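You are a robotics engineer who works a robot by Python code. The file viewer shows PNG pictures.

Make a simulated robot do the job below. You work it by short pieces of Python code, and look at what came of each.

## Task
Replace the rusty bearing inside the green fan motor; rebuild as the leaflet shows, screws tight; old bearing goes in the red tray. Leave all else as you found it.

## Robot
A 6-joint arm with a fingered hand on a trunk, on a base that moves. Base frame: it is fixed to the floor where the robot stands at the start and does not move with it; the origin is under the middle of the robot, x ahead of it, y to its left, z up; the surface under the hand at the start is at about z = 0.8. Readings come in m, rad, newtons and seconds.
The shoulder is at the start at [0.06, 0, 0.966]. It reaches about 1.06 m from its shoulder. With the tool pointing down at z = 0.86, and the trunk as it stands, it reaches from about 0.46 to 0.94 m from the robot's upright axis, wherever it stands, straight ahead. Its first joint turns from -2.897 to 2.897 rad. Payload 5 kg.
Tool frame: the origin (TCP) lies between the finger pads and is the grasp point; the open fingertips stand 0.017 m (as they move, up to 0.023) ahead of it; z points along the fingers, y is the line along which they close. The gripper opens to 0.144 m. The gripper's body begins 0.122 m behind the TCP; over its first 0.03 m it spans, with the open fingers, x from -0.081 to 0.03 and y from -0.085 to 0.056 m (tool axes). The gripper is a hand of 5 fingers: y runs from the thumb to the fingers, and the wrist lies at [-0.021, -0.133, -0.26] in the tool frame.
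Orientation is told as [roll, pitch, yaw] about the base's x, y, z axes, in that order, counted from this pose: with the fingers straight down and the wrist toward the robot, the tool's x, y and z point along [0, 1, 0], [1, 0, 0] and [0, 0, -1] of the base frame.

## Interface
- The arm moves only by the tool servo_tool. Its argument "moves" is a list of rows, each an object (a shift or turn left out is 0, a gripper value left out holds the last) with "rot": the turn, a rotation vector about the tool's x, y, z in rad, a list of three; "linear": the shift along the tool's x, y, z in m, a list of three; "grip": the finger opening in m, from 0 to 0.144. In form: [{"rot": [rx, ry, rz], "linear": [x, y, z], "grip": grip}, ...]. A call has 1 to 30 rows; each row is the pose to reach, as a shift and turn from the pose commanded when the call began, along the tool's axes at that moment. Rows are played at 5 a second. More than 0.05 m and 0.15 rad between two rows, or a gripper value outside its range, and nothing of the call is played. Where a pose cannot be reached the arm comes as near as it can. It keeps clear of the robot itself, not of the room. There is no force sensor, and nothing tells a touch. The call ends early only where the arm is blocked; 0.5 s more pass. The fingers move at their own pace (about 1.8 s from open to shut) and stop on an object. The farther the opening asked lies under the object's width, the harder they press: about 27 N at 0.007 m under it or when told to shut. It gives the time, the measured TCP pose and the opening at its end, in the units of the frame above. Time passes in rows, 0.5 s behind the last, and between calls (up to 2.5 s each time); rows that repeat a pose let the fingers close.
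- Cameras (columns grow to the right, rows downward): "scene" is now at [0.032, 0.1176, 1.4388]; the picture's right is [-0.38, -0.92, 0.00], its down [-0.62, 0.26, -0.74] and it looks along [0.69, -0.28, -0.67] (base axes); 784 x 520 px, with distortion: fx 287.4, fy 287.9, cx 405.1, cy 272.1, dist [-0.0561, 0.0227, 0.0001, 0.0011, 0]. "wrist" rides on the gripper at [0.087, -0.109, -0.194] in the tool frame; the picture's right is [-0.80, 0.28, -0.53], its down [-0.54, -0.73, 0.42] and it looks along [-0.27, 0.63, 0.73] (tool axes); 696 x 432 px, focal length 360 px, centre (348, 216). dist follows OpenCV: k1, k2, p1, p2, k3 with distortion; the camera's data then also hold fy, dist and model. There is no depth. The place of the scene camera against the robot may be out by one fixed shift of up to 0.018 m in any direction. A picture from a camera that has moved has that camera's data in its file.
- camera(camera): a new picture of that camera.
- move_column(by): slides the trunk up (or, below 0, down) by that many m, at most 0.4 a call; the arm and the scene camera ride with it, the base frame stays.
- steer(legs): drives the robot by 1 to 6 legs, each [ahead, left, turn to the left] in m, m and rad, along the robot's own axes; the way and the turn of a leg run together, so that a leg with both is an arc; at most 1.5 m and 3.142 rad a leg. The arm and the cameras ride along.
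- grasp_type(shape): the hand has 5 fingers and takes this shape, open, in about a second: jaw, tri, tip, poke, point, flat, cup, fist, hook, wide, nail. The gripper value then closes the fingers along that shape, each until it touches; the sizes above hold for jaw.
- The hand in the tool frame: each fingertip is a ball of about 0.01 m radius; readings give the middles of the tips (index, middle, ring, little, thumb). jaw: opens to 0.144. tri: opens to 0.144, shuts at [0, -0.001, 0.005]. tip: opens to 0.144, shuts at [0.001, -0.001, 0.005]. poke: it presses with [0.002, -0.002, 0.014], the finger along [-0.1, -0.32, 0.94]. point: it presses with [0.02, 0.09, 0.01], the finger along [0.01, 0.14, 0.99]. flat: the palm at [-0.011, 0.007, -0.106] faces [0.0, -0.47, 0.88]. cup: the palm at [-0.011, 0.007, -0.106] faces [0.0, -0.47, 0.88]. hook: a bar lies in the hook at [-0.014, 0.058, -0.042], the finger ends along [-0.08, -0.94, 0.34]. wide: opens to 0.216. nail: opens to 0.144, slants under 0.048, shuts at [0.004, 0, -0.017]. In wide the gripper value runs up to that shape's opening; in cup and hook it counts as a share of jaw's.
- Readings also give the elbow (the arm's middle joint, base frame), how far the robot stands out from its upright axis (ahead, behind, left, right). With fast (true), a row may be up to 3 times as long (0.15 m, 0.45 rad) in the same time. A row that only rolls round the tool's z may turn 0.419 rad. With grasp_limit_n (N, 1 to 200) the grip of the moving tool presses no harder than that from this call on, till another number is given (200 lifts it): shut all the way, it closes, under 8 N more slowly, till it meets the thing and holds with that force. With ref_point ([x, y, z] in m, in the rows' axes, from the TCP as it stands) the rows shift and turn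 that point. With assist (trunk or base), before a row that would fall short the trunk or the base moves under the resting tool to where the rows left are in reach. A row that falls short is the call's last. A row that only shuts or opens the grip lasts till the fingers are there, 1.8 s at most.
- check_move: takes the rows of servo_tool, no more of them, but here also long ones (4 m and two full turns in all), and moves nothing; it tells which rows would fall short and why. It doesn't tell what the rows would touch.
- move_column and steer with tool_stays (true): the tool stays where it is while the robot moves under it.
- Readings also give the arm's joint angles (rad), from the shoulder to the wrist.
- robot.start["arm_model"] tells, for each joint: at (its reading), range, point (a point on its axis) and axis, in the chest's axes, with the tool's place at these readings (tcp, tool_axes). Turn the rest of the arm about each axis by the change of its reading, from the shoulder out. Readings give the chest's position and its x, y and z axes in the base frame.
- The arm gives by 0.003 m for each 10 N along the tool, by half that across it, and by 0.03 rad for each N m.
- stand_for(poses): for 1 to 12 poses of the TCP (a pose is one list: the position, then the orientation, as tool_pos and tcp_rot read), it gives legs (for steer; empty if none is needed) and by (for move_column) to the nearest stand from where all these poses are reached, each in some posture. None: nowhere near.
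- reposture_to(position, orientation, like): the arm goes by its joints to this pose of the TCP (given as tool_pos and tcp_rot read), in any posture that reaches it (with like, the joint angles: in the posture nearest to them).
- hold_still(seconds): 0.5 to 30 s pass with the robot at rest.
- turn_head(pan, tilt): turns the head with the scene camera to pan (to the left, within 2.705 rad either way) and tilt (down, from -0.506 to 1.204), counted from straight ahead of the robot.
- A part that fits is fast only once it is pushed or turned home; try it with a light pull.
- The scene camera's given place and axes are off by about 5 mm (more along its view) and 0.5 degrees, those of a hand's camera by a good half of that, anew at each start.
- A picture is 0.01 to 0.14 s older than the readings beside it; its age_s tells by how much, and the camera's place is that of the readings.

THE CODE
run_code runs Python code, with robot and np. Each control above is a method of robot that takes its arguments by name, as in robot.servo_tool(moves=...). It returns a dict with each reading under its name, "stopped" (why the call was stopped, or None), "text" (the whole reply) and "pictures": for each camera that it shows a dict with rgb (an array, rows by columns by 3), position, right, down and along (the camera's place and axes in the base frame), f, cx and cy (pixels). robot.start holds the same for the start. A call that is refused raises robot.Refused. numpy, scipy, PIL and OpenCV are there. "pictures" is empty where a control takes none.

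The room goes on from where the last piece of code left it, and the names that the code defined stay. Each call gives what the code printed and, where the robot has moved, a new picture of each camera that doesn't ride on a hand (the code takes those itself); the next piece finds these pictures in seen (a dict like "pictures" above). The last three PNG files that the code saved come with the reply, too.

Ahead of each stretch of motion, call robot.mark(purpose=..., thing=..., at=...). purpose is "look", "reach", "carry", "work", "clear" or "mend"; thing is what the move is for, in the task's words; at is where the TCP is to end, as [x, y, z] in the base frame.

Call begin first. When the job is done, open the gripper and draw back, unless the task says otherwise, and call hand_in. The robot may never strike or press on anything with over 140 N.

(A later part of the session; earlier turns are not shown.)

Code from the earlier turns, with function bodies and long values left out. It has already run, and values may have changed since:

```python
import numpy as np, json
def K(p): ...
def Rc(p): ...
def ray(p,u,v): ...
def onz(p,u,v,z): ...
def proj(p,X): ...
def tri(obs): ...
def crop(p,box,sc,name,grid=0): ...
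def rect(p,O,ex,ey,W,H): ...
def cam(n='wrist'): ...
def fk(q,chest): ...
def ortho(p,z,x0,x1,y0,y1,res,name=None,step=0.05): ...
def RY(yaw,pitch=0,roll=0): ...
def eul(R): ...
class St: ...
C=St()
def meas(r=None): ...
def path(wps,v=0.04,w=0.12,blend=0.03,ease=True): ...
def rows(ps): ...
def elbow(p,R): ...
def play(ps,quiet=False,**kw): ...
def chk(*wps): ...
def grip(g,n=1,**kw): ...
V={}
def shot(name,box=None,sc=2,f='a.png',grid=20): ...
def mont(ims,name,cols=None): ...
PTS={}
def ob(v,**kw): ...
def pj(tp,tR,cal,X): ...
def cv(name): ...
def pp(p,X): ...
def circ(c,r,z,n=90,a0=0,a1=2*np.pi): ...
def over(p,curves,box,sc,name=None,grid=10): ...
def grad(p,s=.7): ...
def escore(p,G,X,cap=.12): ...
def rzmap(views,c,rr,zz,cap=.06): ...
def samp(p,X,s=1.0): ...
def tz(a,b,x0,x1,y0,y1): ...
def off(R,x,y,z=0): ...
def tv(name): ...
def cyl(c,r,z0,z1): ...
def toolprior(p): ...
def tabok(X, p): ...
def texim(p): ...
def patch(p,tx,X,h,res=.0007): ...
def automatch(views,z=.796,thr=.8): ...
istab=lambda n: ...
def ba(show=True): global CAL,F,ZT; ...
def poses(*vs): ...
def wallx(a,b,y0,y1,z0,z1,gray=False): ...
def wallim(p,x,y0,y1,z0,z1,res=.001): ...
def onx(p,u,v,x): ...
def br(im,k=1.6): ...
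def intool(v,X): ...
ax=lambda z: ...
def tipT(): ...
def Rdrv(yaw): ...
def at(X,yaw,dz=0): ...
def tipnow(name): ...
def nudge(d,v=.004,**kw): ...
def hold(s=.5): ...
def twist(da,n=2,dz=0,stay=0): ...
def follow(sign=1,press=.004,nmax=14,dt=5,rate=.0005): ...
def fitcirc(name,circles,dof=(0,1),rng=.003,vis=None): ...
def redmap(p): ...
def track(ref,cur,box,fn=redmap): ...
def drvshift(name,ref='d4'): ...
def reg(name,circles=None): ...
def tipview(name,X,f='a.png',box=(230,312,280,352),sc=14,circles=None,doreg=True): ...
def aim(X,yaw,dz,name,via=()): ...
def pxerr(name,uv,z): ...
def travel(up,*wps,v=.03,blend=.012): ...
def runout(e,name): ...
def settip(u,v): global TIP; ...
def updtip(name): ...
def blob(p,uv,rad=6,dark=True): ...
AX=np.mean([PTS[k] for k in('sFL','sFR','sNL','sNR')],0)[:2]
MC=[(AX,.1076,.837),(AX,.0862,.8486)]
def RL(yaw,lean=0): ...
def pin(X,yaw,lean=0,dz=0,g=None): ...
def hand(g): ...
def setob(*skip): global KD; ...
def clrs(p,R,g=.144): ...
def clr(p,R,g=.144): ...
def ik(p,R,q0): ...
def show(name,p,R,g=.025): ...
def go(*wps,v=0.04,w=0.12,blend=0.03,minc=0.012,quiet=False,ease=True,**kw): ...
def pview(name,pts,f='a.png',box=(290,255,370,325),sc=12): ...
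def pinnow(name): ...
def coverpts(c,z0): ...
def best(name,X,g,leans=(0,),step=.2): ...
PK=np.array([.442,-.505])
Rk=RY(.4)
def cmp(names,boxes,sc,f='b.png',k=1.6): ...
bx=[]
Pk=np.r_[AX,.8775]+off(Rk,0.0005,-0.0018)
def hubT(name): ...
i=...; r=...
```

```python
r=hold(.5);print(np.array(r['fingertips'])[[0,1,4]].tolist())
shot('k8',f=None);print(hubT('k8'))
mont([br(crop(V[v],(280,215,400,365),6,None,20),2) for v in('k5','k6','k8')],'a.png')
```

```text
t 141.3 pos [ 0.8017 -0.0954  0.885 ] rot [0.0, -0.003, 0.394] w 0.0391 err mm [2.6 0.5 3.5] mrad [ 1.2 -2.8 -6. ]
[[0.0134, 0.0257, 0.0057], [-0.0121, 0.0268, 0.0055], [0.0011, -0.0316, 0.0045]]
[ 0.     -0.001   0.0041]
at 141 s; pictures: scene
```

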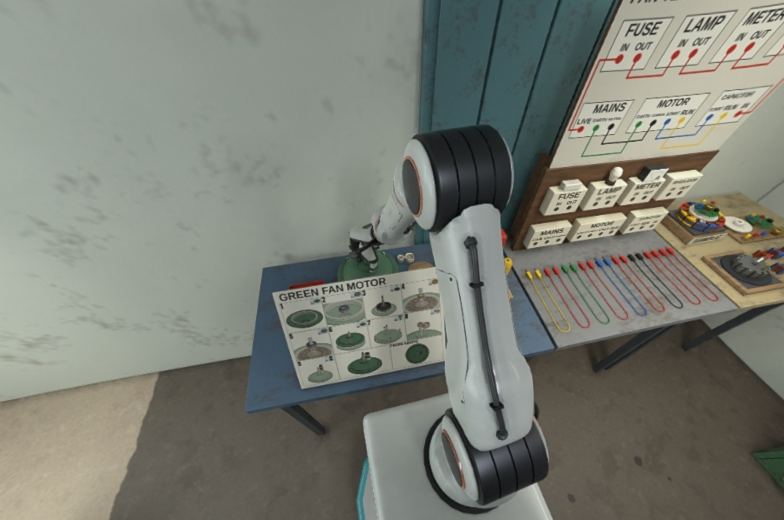

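View /workdir/runs/start0/a.png

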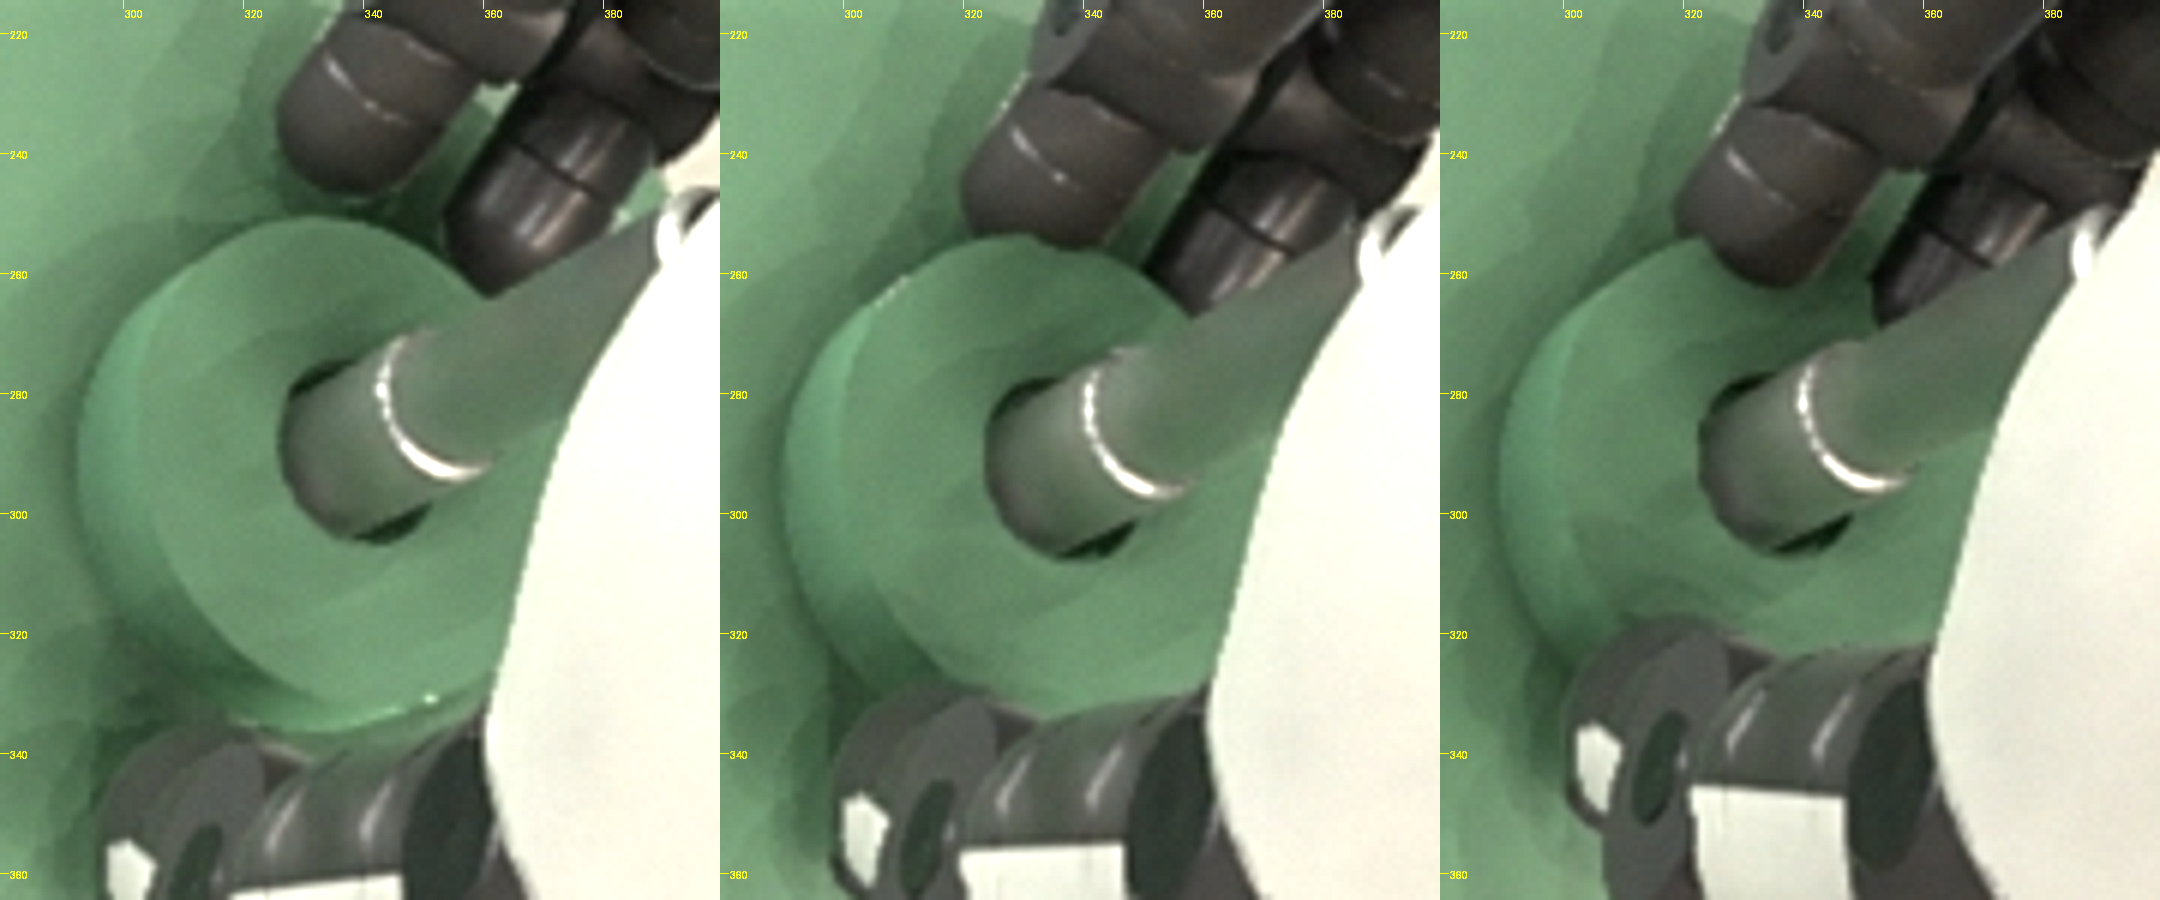

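```python
p0=C.p.copy()
for i,dz in enumerate((.002,.004,.006,.008,.010)):
    r=play([(p0+[0,0,dz],Rk,0.)]);shot('k9%d'%i,f=None);h=hubT('k9%d'%i);print(np.array(r['fingertips'])[[0,1,4]].tolist(),h)
    if h[2]>.007 or r['gripper_width']<.034: break
br(crop(V['k9%d'%i],(240,200,420,390),5,None,20)).save('c.png')
```

```text
t 141.7 pos [ 0.8017 -0.0953  0.8852] rot [0.0, -0.002, 0.394] w 0.0389 err mm [2.6 0.6 1.7] mrad [ 0.8 -1.8 -6. ] 
[[0.0134, 0.0257, 0.0057], [-0.0121, 0.0268, 0.0055], [0.0011, -0.0316, 0.0045]] [-0.     -0.0012  0.0044]
t 142.4 pos [ 0.8015 -0.097   0.896 ] rot [0.003, -0.007, 0.397] w 0.0292 err mm [ 2.4 -1.1 10.5] mrad [ 5.5 -5.3 -3. ] 
[[0.0107, 0.0131, 0.0023], [-0.0129, 0.0109, 0.0005], [0.0022, -0.0139, -0.0011]] [ 0.0006 -0.0001  0.0132]
at 142 s; pictures: scene, c.png
```

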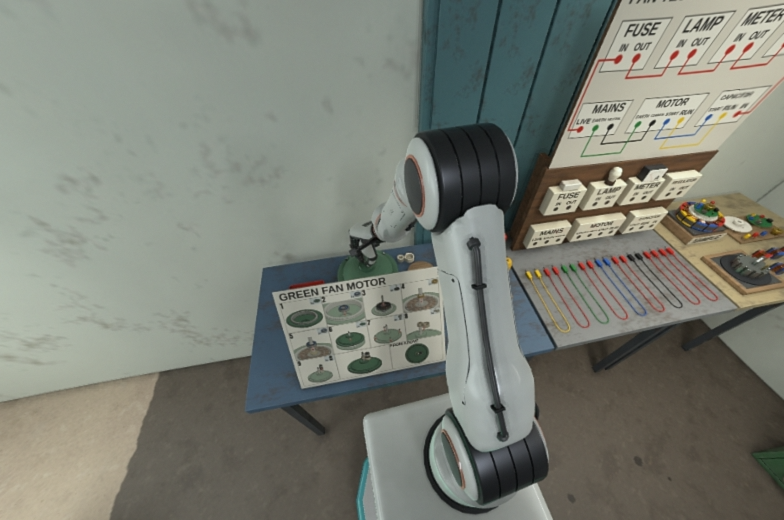

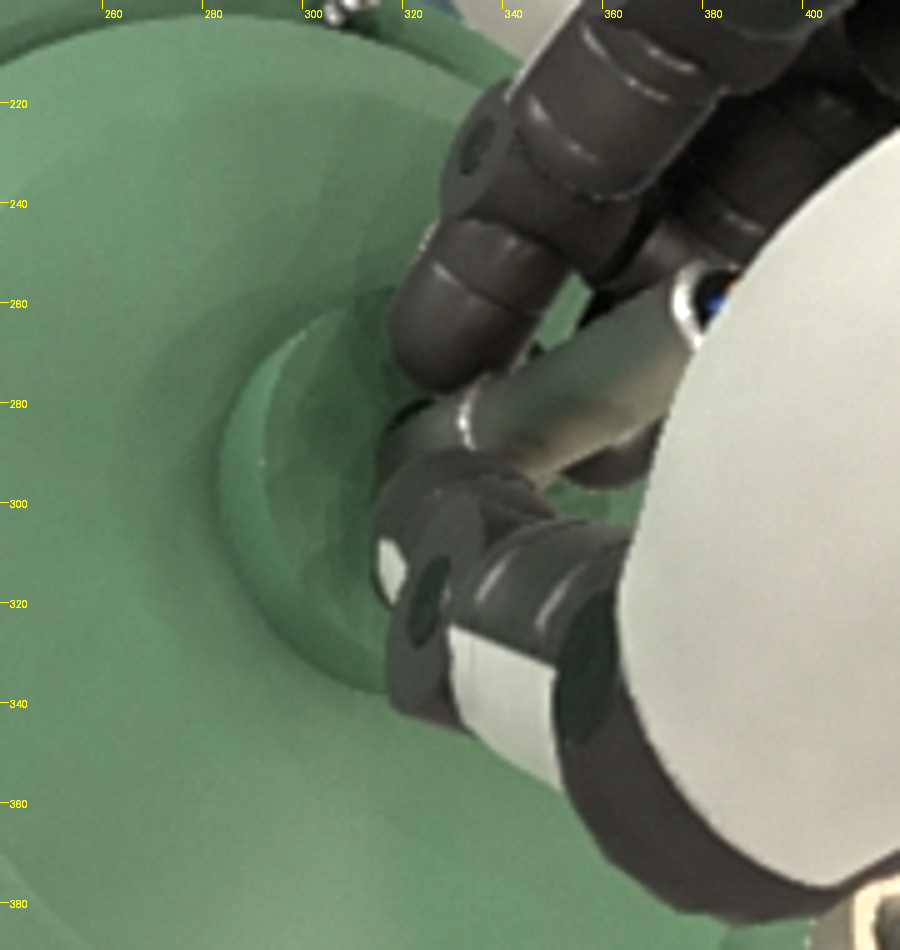

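```python
play([(p0+[0,0,.014],Rk,.064)]*3)
Pk=np.r_[AX,.8805]+off(Rk,0.0005,-0.0012)
go((Pk+[0,0,.004],Rk,.064),(Pk,Rk,.062),v=.005,ease=False,blend=0)
def st(tag):
    r=C.last;shot(tag,f=None);V[tag]['contact']=True;h=hubT(tag);ft=np.array(r['fingertips'])[[0,1,4]]
    print('  ',tag,'hub',(h*1000).round(1),'rho',(np.linalg.norm(ft[:,:2]-h[:2],axis=1)*1000).round(1),'depth',((ft[:,2]-h[2])*1000).round(1));return h
st('ka0')
play([(Pk,Rk,0.)],grasp_limit_n=10);st('ka1')
hold(1.0);st('ka2')
br(crop(V['ka2'],(280,215,400,365),6,None,20),2).save('d.png')
```

```text
t 143.5 pos [ 0.7996 -0.0961  0.8961] rot [0.0, 0.005, 0.399] w 0.0494 err mm [ 0.5 -0.2  0.6] mrad [-1.9  4.6 -1. ] 
t 144.7 pos [ 0.8001 -0.0955  0.8819] rot [0.0, 0.003, 0.401] w 0.0619 err mm [0.5 0.2 1.4] mrad [-1.2  2.8  1. ] 
   ka0 hub [-0.7 -0.1  1.3] rho [43.7 42.8 42.9] depth [5.3 2.9 2.9]
t 145.8 pos [ 0.8027 -0.0952  0.8843] rot [0.001, -0.003, 0.398] w 0.045 err mm [3.1 0.5 3.8] mrad [ 2.1 -2.4 -2. ] 
   ka1 hub [-0.2 -2.3  2.9] rho [34.9 35.1 37.2] depth [2.7 3.3 1.6]
t 146.8 pos [ 0.8023 -0.0947  0.885 ] rot [0.001, -0.003, 0.395] w 0.0435 err mm [2.7 1.  4.5] mrad [ 2.1 -2.4 -5. ]
   ka2 hub [-0.2 -2.1  2.2] rho [33.4 33.5 34.4] depth [4.6 2.7 2. ]
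at 147 s; pictures: scene, d.png
```

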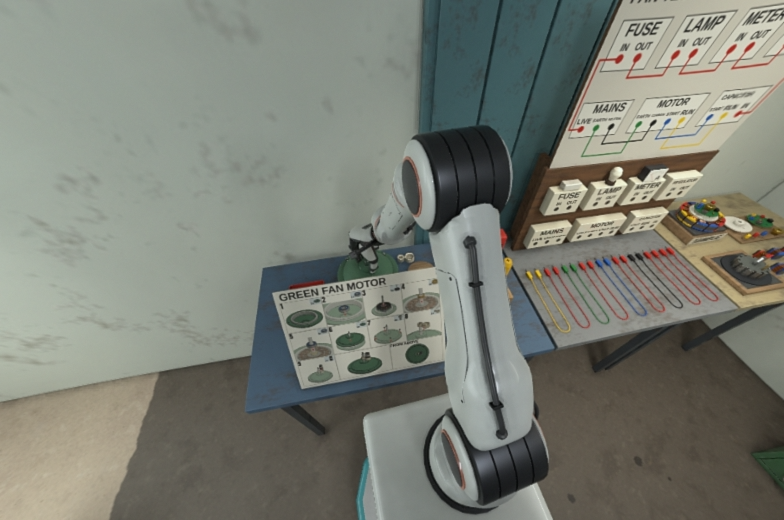

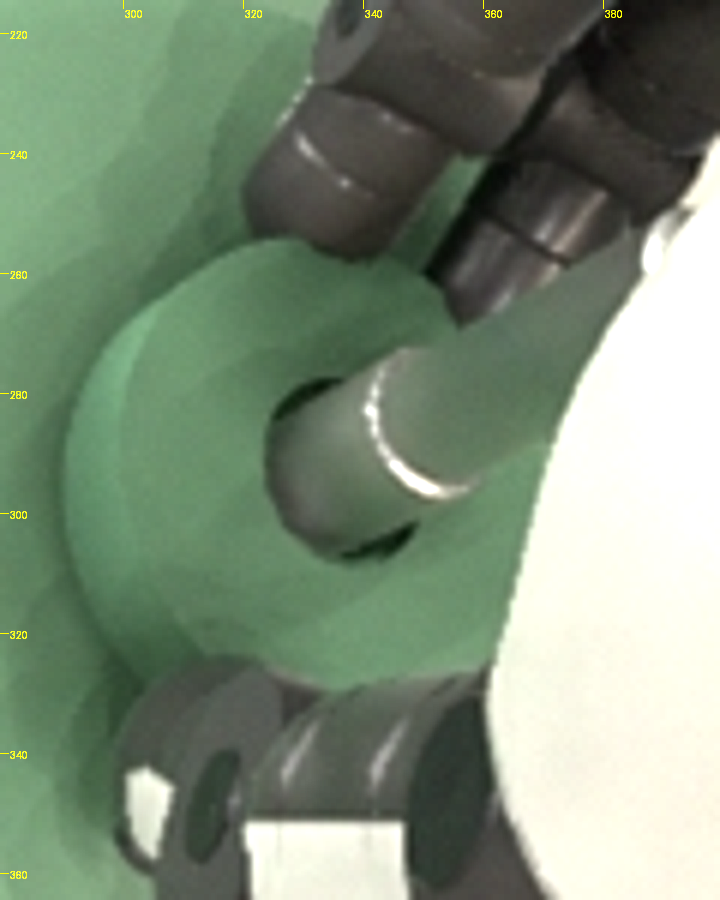

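```python
p0=C.p.copy()
for i,dz in enumerate((.003,.005,.007,.009,.011,.014)):
    r=play([(p0+[0,0,dz],Rk,0.)]);h=st('kb%d'%i)
    if h[2]>.0065 or r['gripper_width']<.036: break
br(crop(V['kb%d'%i],(240,200,420,390),5,None,20)).save('e.png')
```

```text
t 147.5 pos [ 0.8009 -0.0961  0.8927] rot [0.0, -0.003, 0.394] w 0.0392 err mm [ 1.3 -0.4  9.2] mrad [ 1.2 -2.8 -6. ] 
   kb0 hub [-0.2 -2.6 11.1] rho [28.8 32.5 24.9] depth [-6.2 -6.7 -8.5]
at 147 s; pictures: scene, e.png
```

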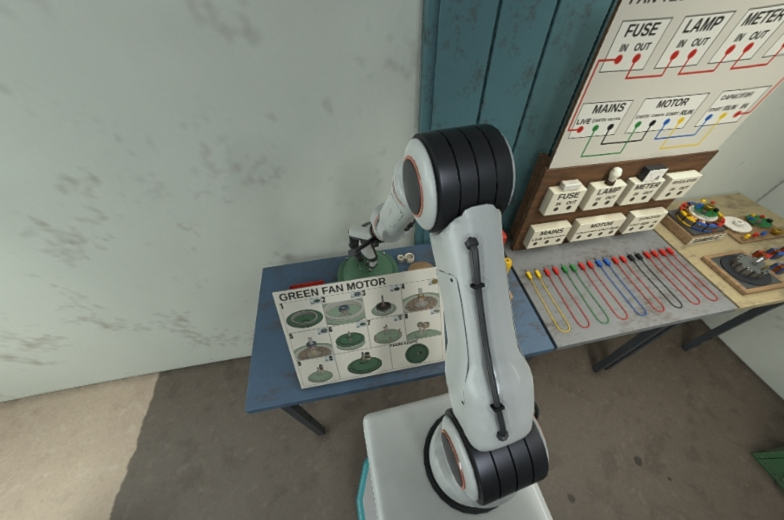

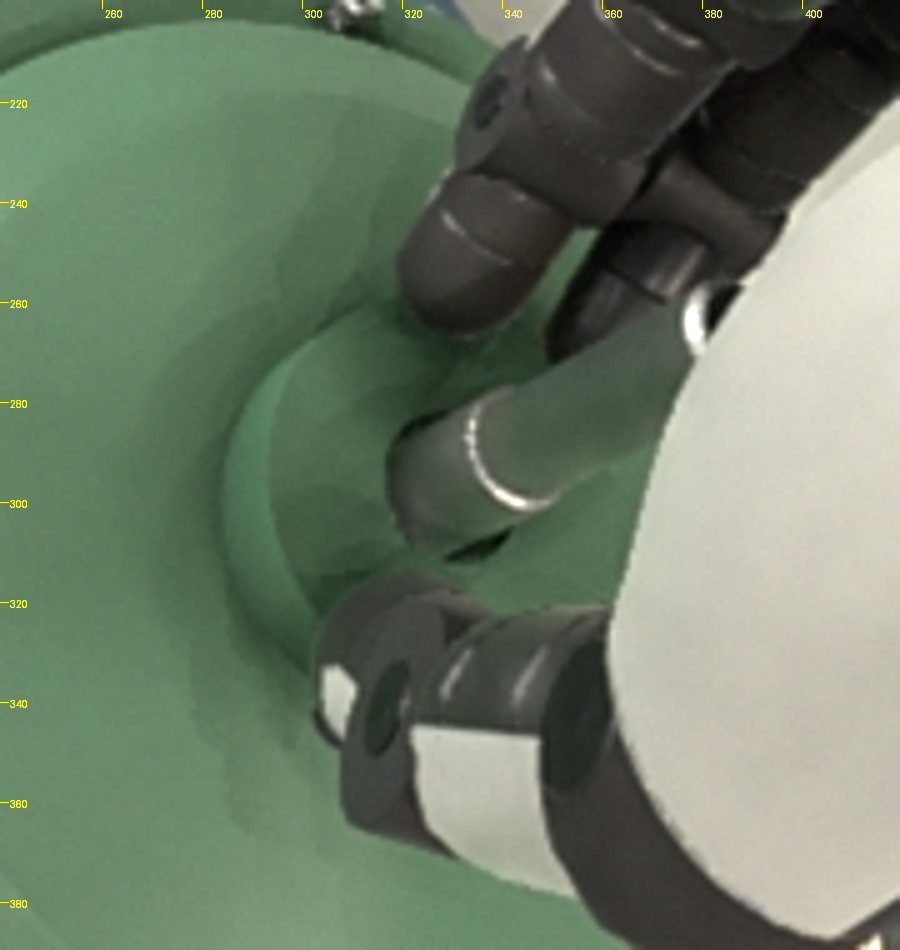

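```python
play([(p0+[0,0,.016],Rk,.064)]*3,grasp_limit_n=200)
Pk=np.r_[AX,.8812]+off(Rk,0.0002,0.0006)
go((Pk+[0,0,.004],Rk,.064),(Pk,Rk,.062),v=.005,ease=False,blend=0)
st('kc0')
play([(Pk,Rk,.048)]*3);st('kc1')
hold(.7);st('kc2')
br(crop(V['kc2'],(280,215,400,365),6,None,20),2).save('d.png')
```

```text
t 148.5 pos [ 0.7993 -0.0946  0.8981] rot [-0.001, 0.002, 0.398] w 0.0616 err mm [-0.3  1.1  1.6] mrad [-1.7  1.5 -2. ] 
t 149.6 pos [ 0.8002 -0.0942  0.883 ] rot [-0.001, 0.002, 0.398] w 0.0614 err mm [-1.2  1.1  1.8] mrad [-1.7  1.5 -2. ] 
   kc0 hub [-0.5 -1.4  1.8] rho [44.5 44.2 40.7] depth [4.7 3.8 2.4]
t 151.1 pos [ 0.802  -0.095   0.8959] rot [0.003, -0.005, 0.397] w 0.0383 err mm [ 0.6  0.3 14.7] mrad [ 4.7 -3.4 -3. ] 
   kc1 hub [-0.3 -1.2 12.7] rho [27.5 28.7 17. ] depth [ -8.9 -10.  -12.8]
t 151.8 pos [ 0.8021 -0.0953  0.8957] rot [0.001, -0.005, 0.395] w 0.0358 err mm [ 0.7 -0.  14.5] mrad [ 2.9 -4.2 -5. ]
   kc2 hub [-0.3 -2.2 13.4] rho [31.4 29.5 15.9] depth [ -7.9 -10.6 -12.9]
at 152 s; pictures: scene, d.png
```

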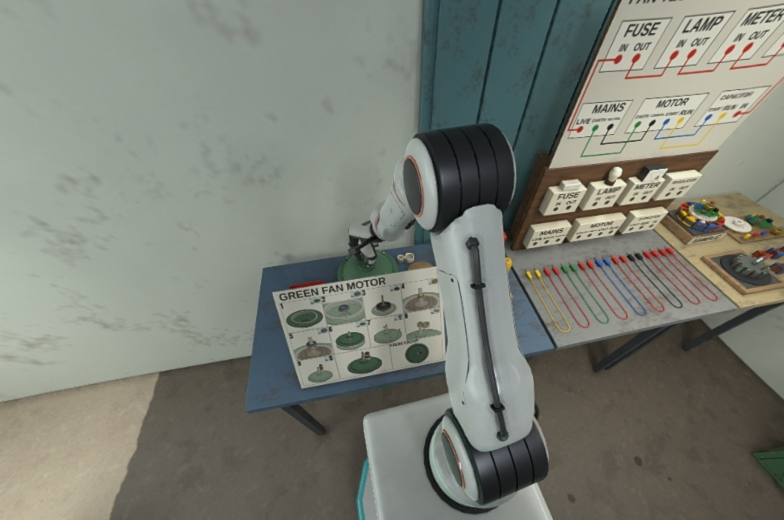

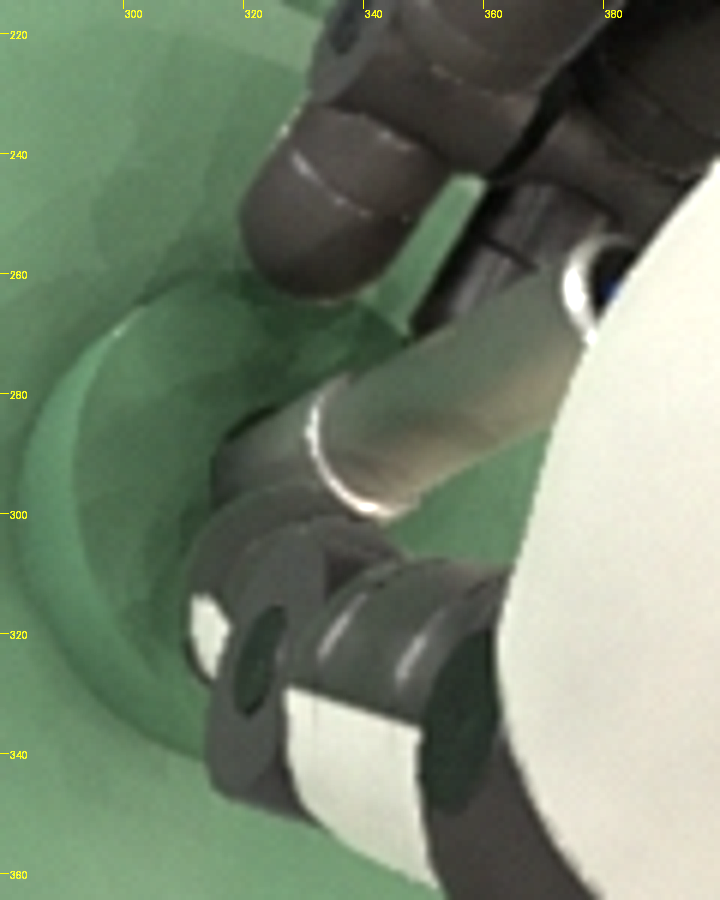

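```python
play([(Pk+[0,0,.016],Rk,.048),(Pk+[0,0,.017],Rk,.064),(Pk+[0,0,.017],Rk,.064),(Pk+[0,0,.017],Rk,.064)])
Pk=np.r_[AX,.8825]+off(Rk,0.0002,-0.0003)
go((Pk+[0,0,.004],Rk,.064),(Pk,Rk,.061),v=.005,ease=False,blend=0)
st('kd0')
for i,g in enumerate((.0575,.054,.0505)):
    r=play([(Pk,Rk,g)]*2);st('kd%d'%(i+1))
    if meas()[0][2]-Pk[2]>.0035: break
br(crop(V['kd%d'%(i+1)],(280,215,400,365),6,None,20),2).save('d.png')
```

```text
t 153.0 pos [ 0.8017 -0.0949  0.9005] rot [-0.001, 0.004, 0.397] w 0.0643 err mm [0.3 0.4 2.3] mrad [-2.5  3.3 -3. ] 
t 154.1 pos [ 0.8003 -0.0951  0.8843] rot [-0.001, 0.004, 0.399] w 0.0603 err mm [-0.3  0.5  1.8] mrad [-2.5  3.3 -1. ] 
   kd0 hub [-1.1  0.2  1.7] rho [42.4 42.4 41.2] depth [4.7 4.3 2.6]
t 155.0 pos [ 0.8003 -0.0951  0.8844] rot [-0.001, 0.004, 0.397] w 0.0578 err mm [-0.3  0.5  1.9] mrad [-2.5  3.3 -3. ] 
   kd1 hub [-1.   0.2  1.5] rho [40.4 40.9 40.7] depth [5.3 3.5 2.3]
t 155.9 pos [ 0.8004 -0.0951  0.8845] rot [-0.001, 0.004, 0.397] w 0.0545 err mm [-0.2  0.5  2. ] mrad [-2.5  3.3 -3. ] 
   kd2 hub [-1.   0.2  1.7] rho [39.5 38.7 39.1] depth [4.2 4.3 1.3]
t 157.0 pos [ 0.8002 -0.0951  0.8848] rot [-0.001, 0.004, 0.397] w 0.0477 err mm [-0.4  0.5  2.3] mrad [-2.5  3.3 -3. ] 
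   kd3 hub [-1.1  0.2  1.7] rho [35.9 35.7 35.6] depth [4.8 3.6 1.6]
at 157 s; pictures: scene, d.png
```

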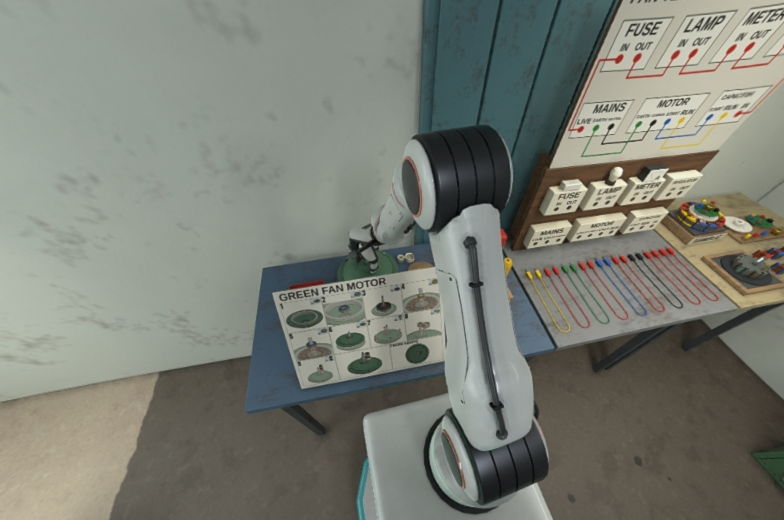

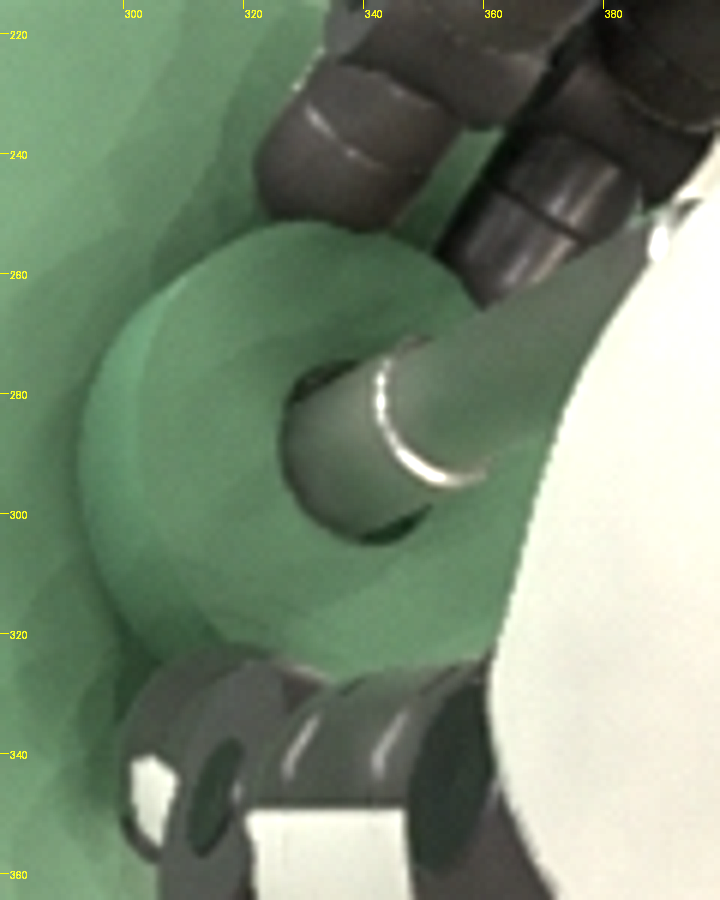

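```python
p0=C.p.copy()
for i,dz in enumerate((.002,.0035,.005,.0065,.008,.010)):
    r=play([(p0+[0,0,dz],Rk,C.g)]);h=st('ke%d'%i)
    if h[2]>.005 or r['gripper_width']<.04: break
br(crop(V['ke%d'%i],(240,200,420,390),5,None,20)).save('e.png')
```

```text
t 157.7 pos [ 0.7996 -0.0959  0.8855] rot [-0.001, 0.004, 0.397] w 0.0512 err mm [-1.  -0.3  1. ] mrad [-2.5  3.3 -3. ] 
   ke0 hub [-0.6 -0.1  2.8] rho [37.  36.3 36.5] depth [3.  2.5 1.4]
t 158.3 pos [ 0.8007 -0.0961  0.8866] rot [-0.001, 0.004, 0.399] w 0.0502 err mm [ 0.1 -0.5  0.6] mrad [-2.5  3.3 -1. ] 
   ke1 hub [-0.4 -0.   4.1] rho [36.8 37.2 36.1] depth [ 1.7  1.8 -0. ]
t 158.8 pos [ 0.8011 -0.0941  0.889 ] rot [-0.001, 0.004, 0.397] w 0.0502 err mm [0.5 1.5 1.5] mrad [-2.5  3.3 -3. ] 
   ke2 hub [-1.  -0.3  6.1] rho [37.3 36.7 35.8] depth [-0.3 -1.4 -2. ]
at 159 s; pictures: scene, e.png
```

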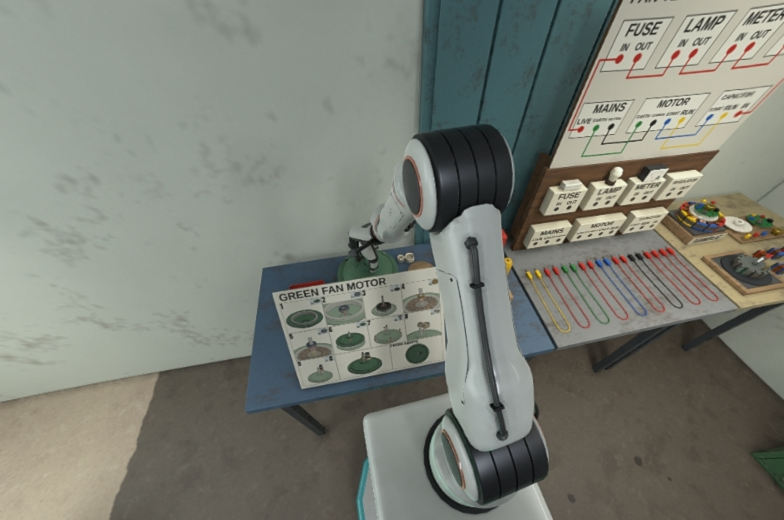

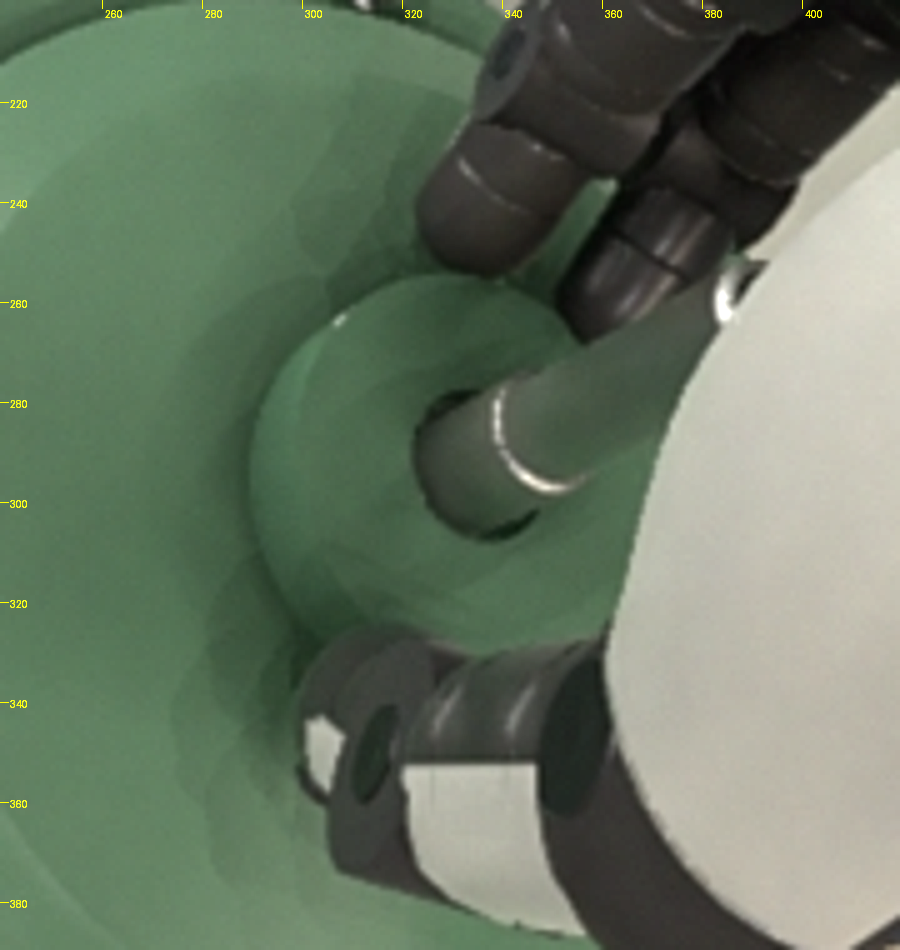

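```python
import inspect
from PIL import Image
w=robot.camera(camera='wrist'); s=robot.camera(camera='scene')
Image.fromarray(w['pictures']['wrist']['rgb']).resize((1392,864),Image.LANCZOS).save('c2_w.png')
Image.fromarray(s['pictures']['scene']['rgb']).resize((1568,1040),Image.LANCZOS).save('c2_s.png')
print(w['text'])
```

```text
taken
at 159 s; pictures: c2_w.png, c2_s.png
```

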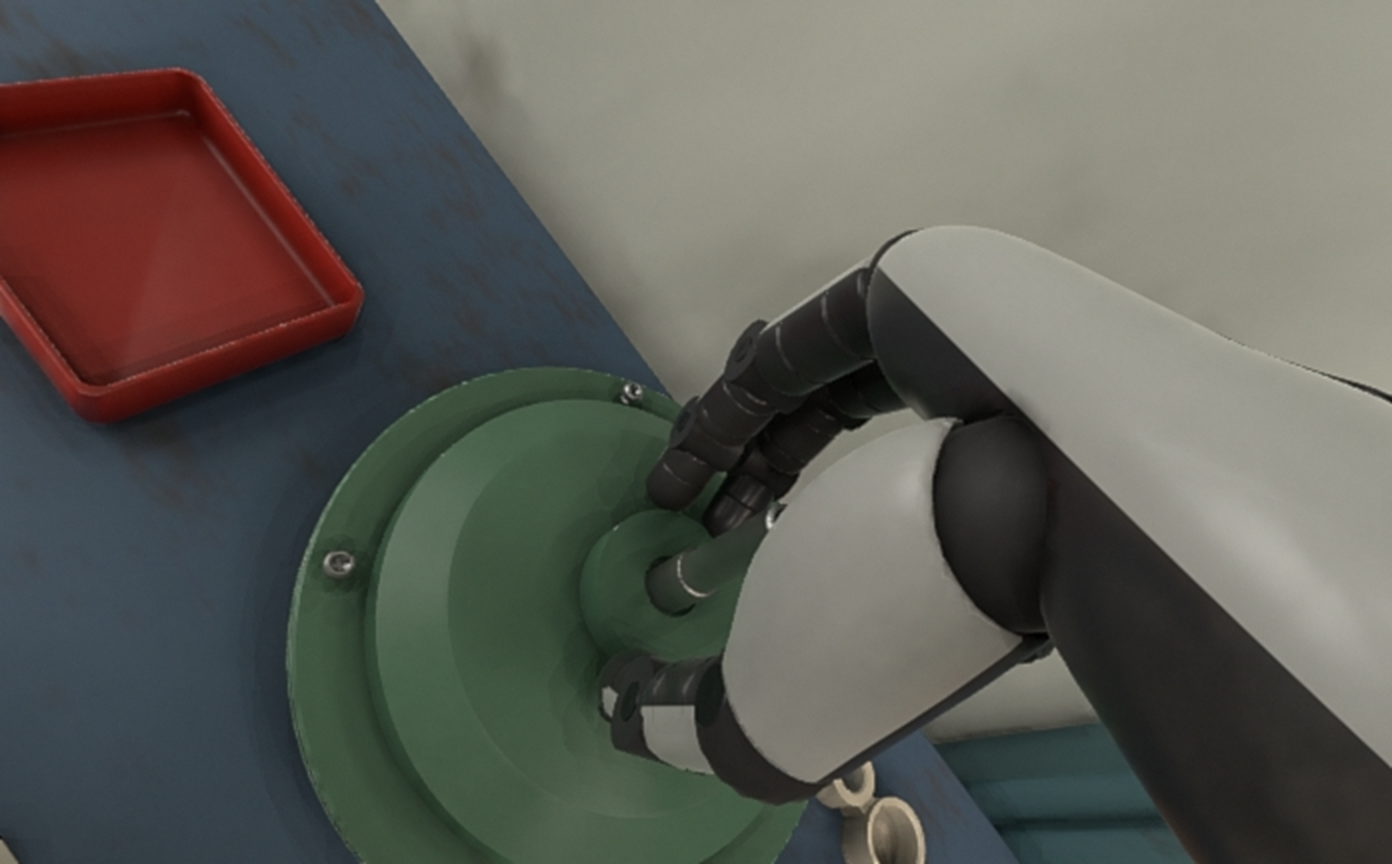

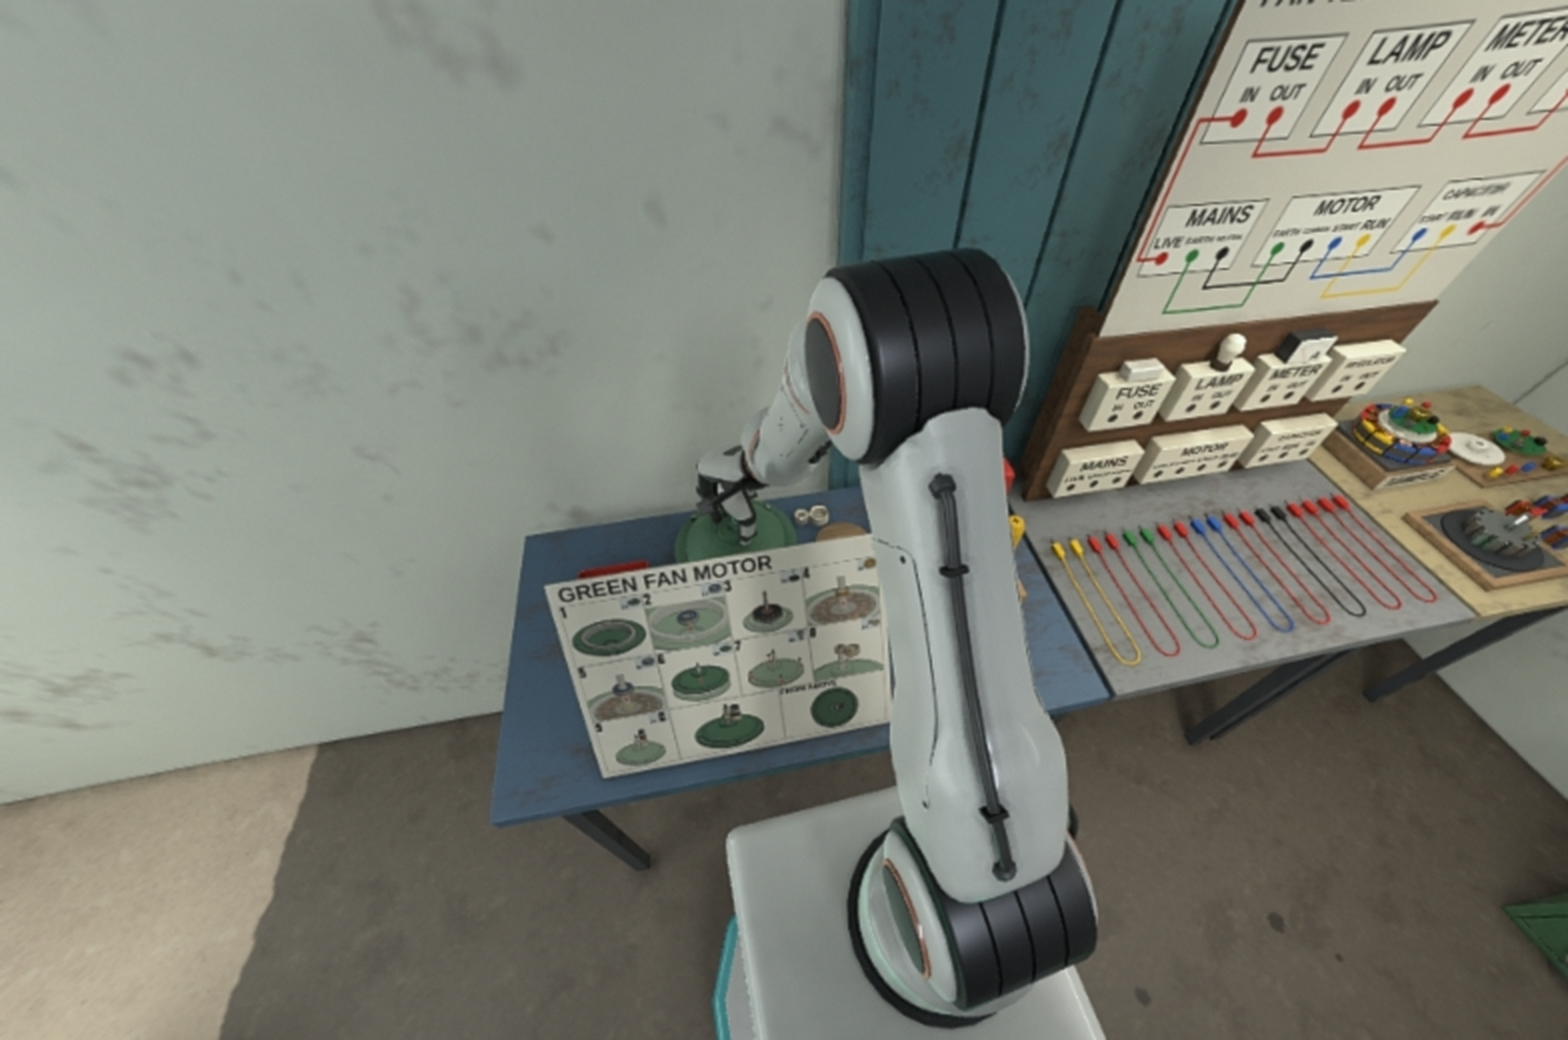

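```python
robot.mark(purpose='mend',thing='top cover',at=[0.8006,-0.0956,0.898])
go((C.p+[0,0,.0105],C.R,.06),v=.008,ease=False)
r=robot.grasp_type(shape='nail');C.last=r;C.g=.144
print(r['text'])
r=grip(.066)
print(r['fingertips'],r['gripper_width'])
shot('n0',box=(200,130,480,410),sc=4,f='n0.png')
st('n0b')
```

```text
t 159.6 pos [ 0.8003 -0.0944  0.8998] rot [-0.001, 0.004, 0.397] w 0.0588 err mm [-0.3  1.2  1.8] mrad [-2.5  3.3 -3. ] 
t: 160.5
tool_pos: [0.8005, -0.0947, 0.8996]
tcp_rot: [-0.001, 0.004, 0.397]
gripper_width: 0.1343
shape: nail
fingertips: [[0.0005, 0.0791, 0.0054], [-0.0129, -0.006, -0.0626], [-0.0344, -0.0094, -0.0788], [-0.0515, -0.0121, -0.0884], [0.0, -0.0809, 0.0027]]
joint angles: [-0.066, 0.543, 0.0, 1.92, 1.21, 0.239, -1.593]
elbow: [0.3987, -0.1866, 1.4557]
trunk travel left (down, up): [-0.582, 0.008]
robot x, y, heading: [0.1212, -0.199, -0.003]
stands out: [0.767, 0.319, 0.319, 0.319]
chest position: [0.1236, -0.2, 1.1721]
chest axes: [[1.0, -0.0017, -0.0014], [0.0017, 1.0, -0.0005], [0.0014, 0.0005, 1.0]]
head pan, tilt: [-0.248, 0.901]
t 162.7 pos [ 0.8002 -0.0943  0.8994] rot [0.0, 0.004, 0.397] w 0.0705 err mm [-0.4  1.3  1.4] mrad [-1.6  3.7 -3. ] 
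[[0.0029, 0.0217, 0.0017], [-0.0119, -0.0049, -0.0819], [-0.036, -0.0085, -0.0912], [-0.0523, -0.0086, -0.0994], [0.0018, -0.0223, -0.0024]] 0.0705
   n0b hub [-0.5 -0.5 17. ] rho [22.4 12.3 22. ] depth [-15.3 -98.9 -19.4]
at 163 s; pictures: scene, n0.png
```

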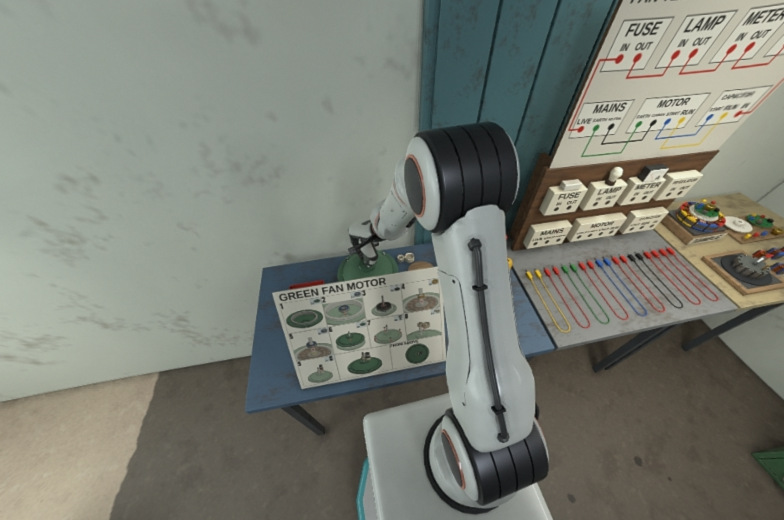

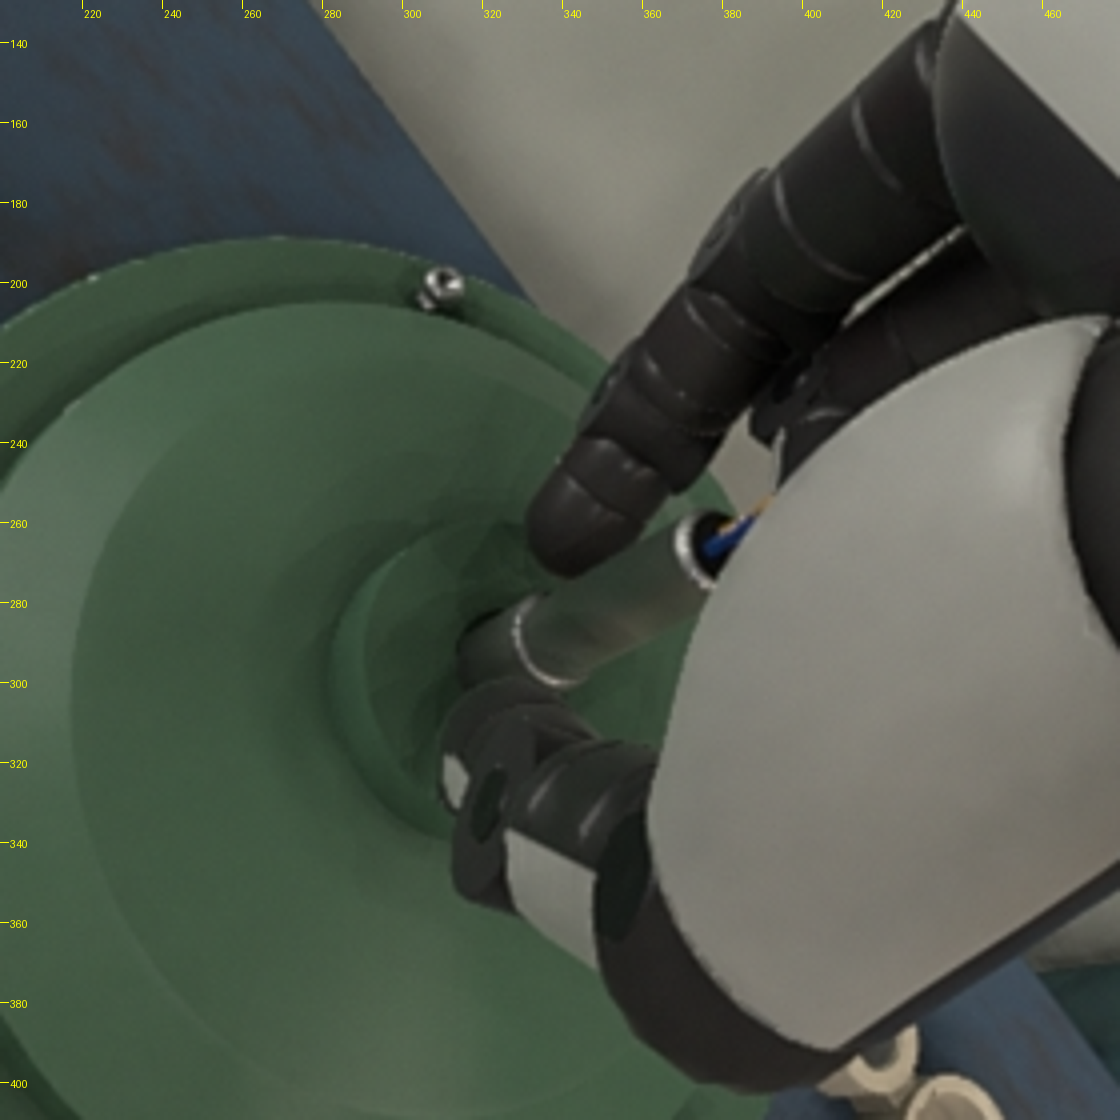

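```python
r=robot.hold_still(seconds=.5);C.last=r
print(r['fingertips'],r['gripper_width'])
shot('n1',box=(200,130,480,410),sc=4,f='n1.png')
print(robot.start.keys())
for k in robot.start:
    if k not in('pictures','text','arm_model'): print(k,robot.start[k])
```

```text
[[0.0038, 0.0217, 0.0029], [-0.0121, -0.0024, -0.0825], [-0.0352, -0.0054, -0.093], [-0.0517, -0.0075, -0.0995], [0.0018, -0.0223, -0.0024]] 0.0712
dict_keys(['stopped', 'text', 't', 'tool_pos', 'tcp_rot', 'gripper_width', 'shape', 'fingertips', 'joint angles', 'elbow', 'trunk travel left (down, up)', 'robot x, y, heading', 'stands out', 'chest position', 'chest axes', 'head pan, tilt', 'pictures', 'arm_model'])
stopped None
t 0.0
tool_pos [0.4043, -0.2094, 0.9542]
tcp_rot [0.0, 0.002, 0.0]
gripper_width 0.1433
shape jaw
fingertips [[0.0091, 0.0809, 0.0054], [-0.0166, 0.0828, 0.006], [-0.0393, 0.0834, -0.0003], [-0.0609, 0.0797, -0.0263], [0.0003, -0.0838, 0.003]]
joint angles [0.827, -0.361, 0.0, 2.262, 0.346, 1.018, -1.415]
elbow [0.0007, 0.0651, 1.3106]
trunk travel left (down, up) [-0.375, 0.215]
robot x, y, heading [-0.0013, -0.0003, -0.002]
stands out [0.513, 0.319, 0.319, 0.319]
chest position [-0.0008, 0.0009, 0.9656]
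chest axes [[1.0, 0.0, -0.0001], [0.0, 1.0, 0.0], [0.0001, 0.0, 1.0]]
head pan, tilt [-0.394, 0.735]
at 163 s; pictures: scene, n1.png
```

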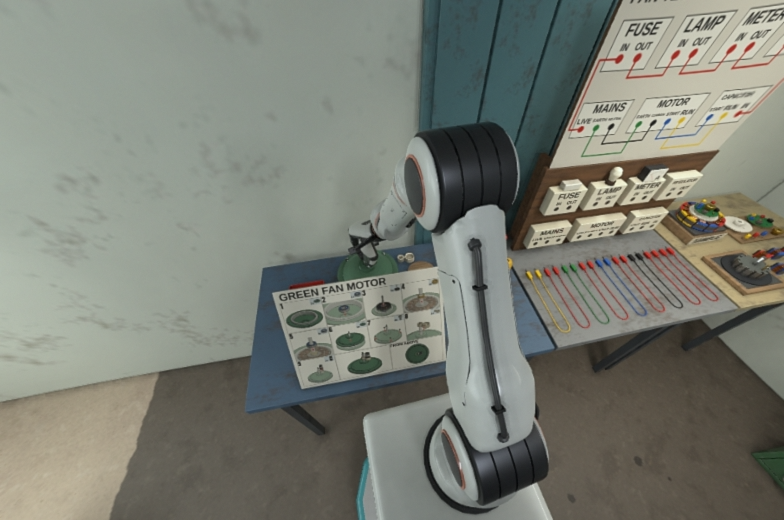

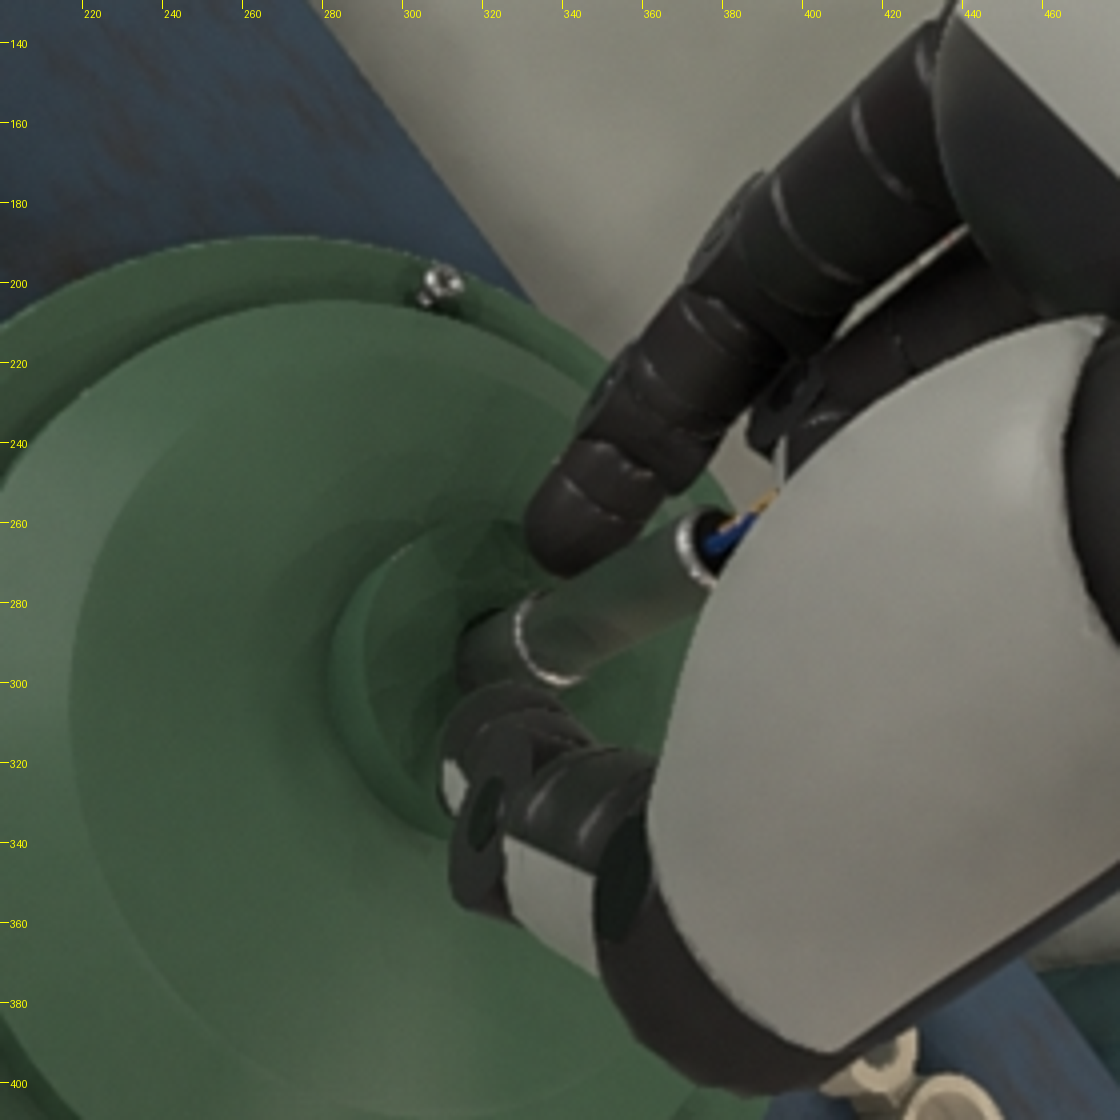

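```python
r=grip(.10,n=2)
print(r['fingertips'],r['gripper_width'])
shot('n2',box=(200,130,480,410),sc=4,f='n2.png')
```

```text
t 164.9 pos [ 0.8003 -0.0945  0.8993] rot [-0.001, 0.004, 0.397] w 0.0985 err mm [-0.3  1.1  1.3] mrad [-2.5  3.3 -3. ] 
[[-0.0003, 0.0597, 0.0057], [-0.0126, -0.0053, -0.0645], [-0.0352, -0.01, -0.0794], [-0.0521, -0.0111, -0.0884], [0.0, -0.0618, 0.0036]] 0.0985
at 165 s; pictures: scene, n2.png
```

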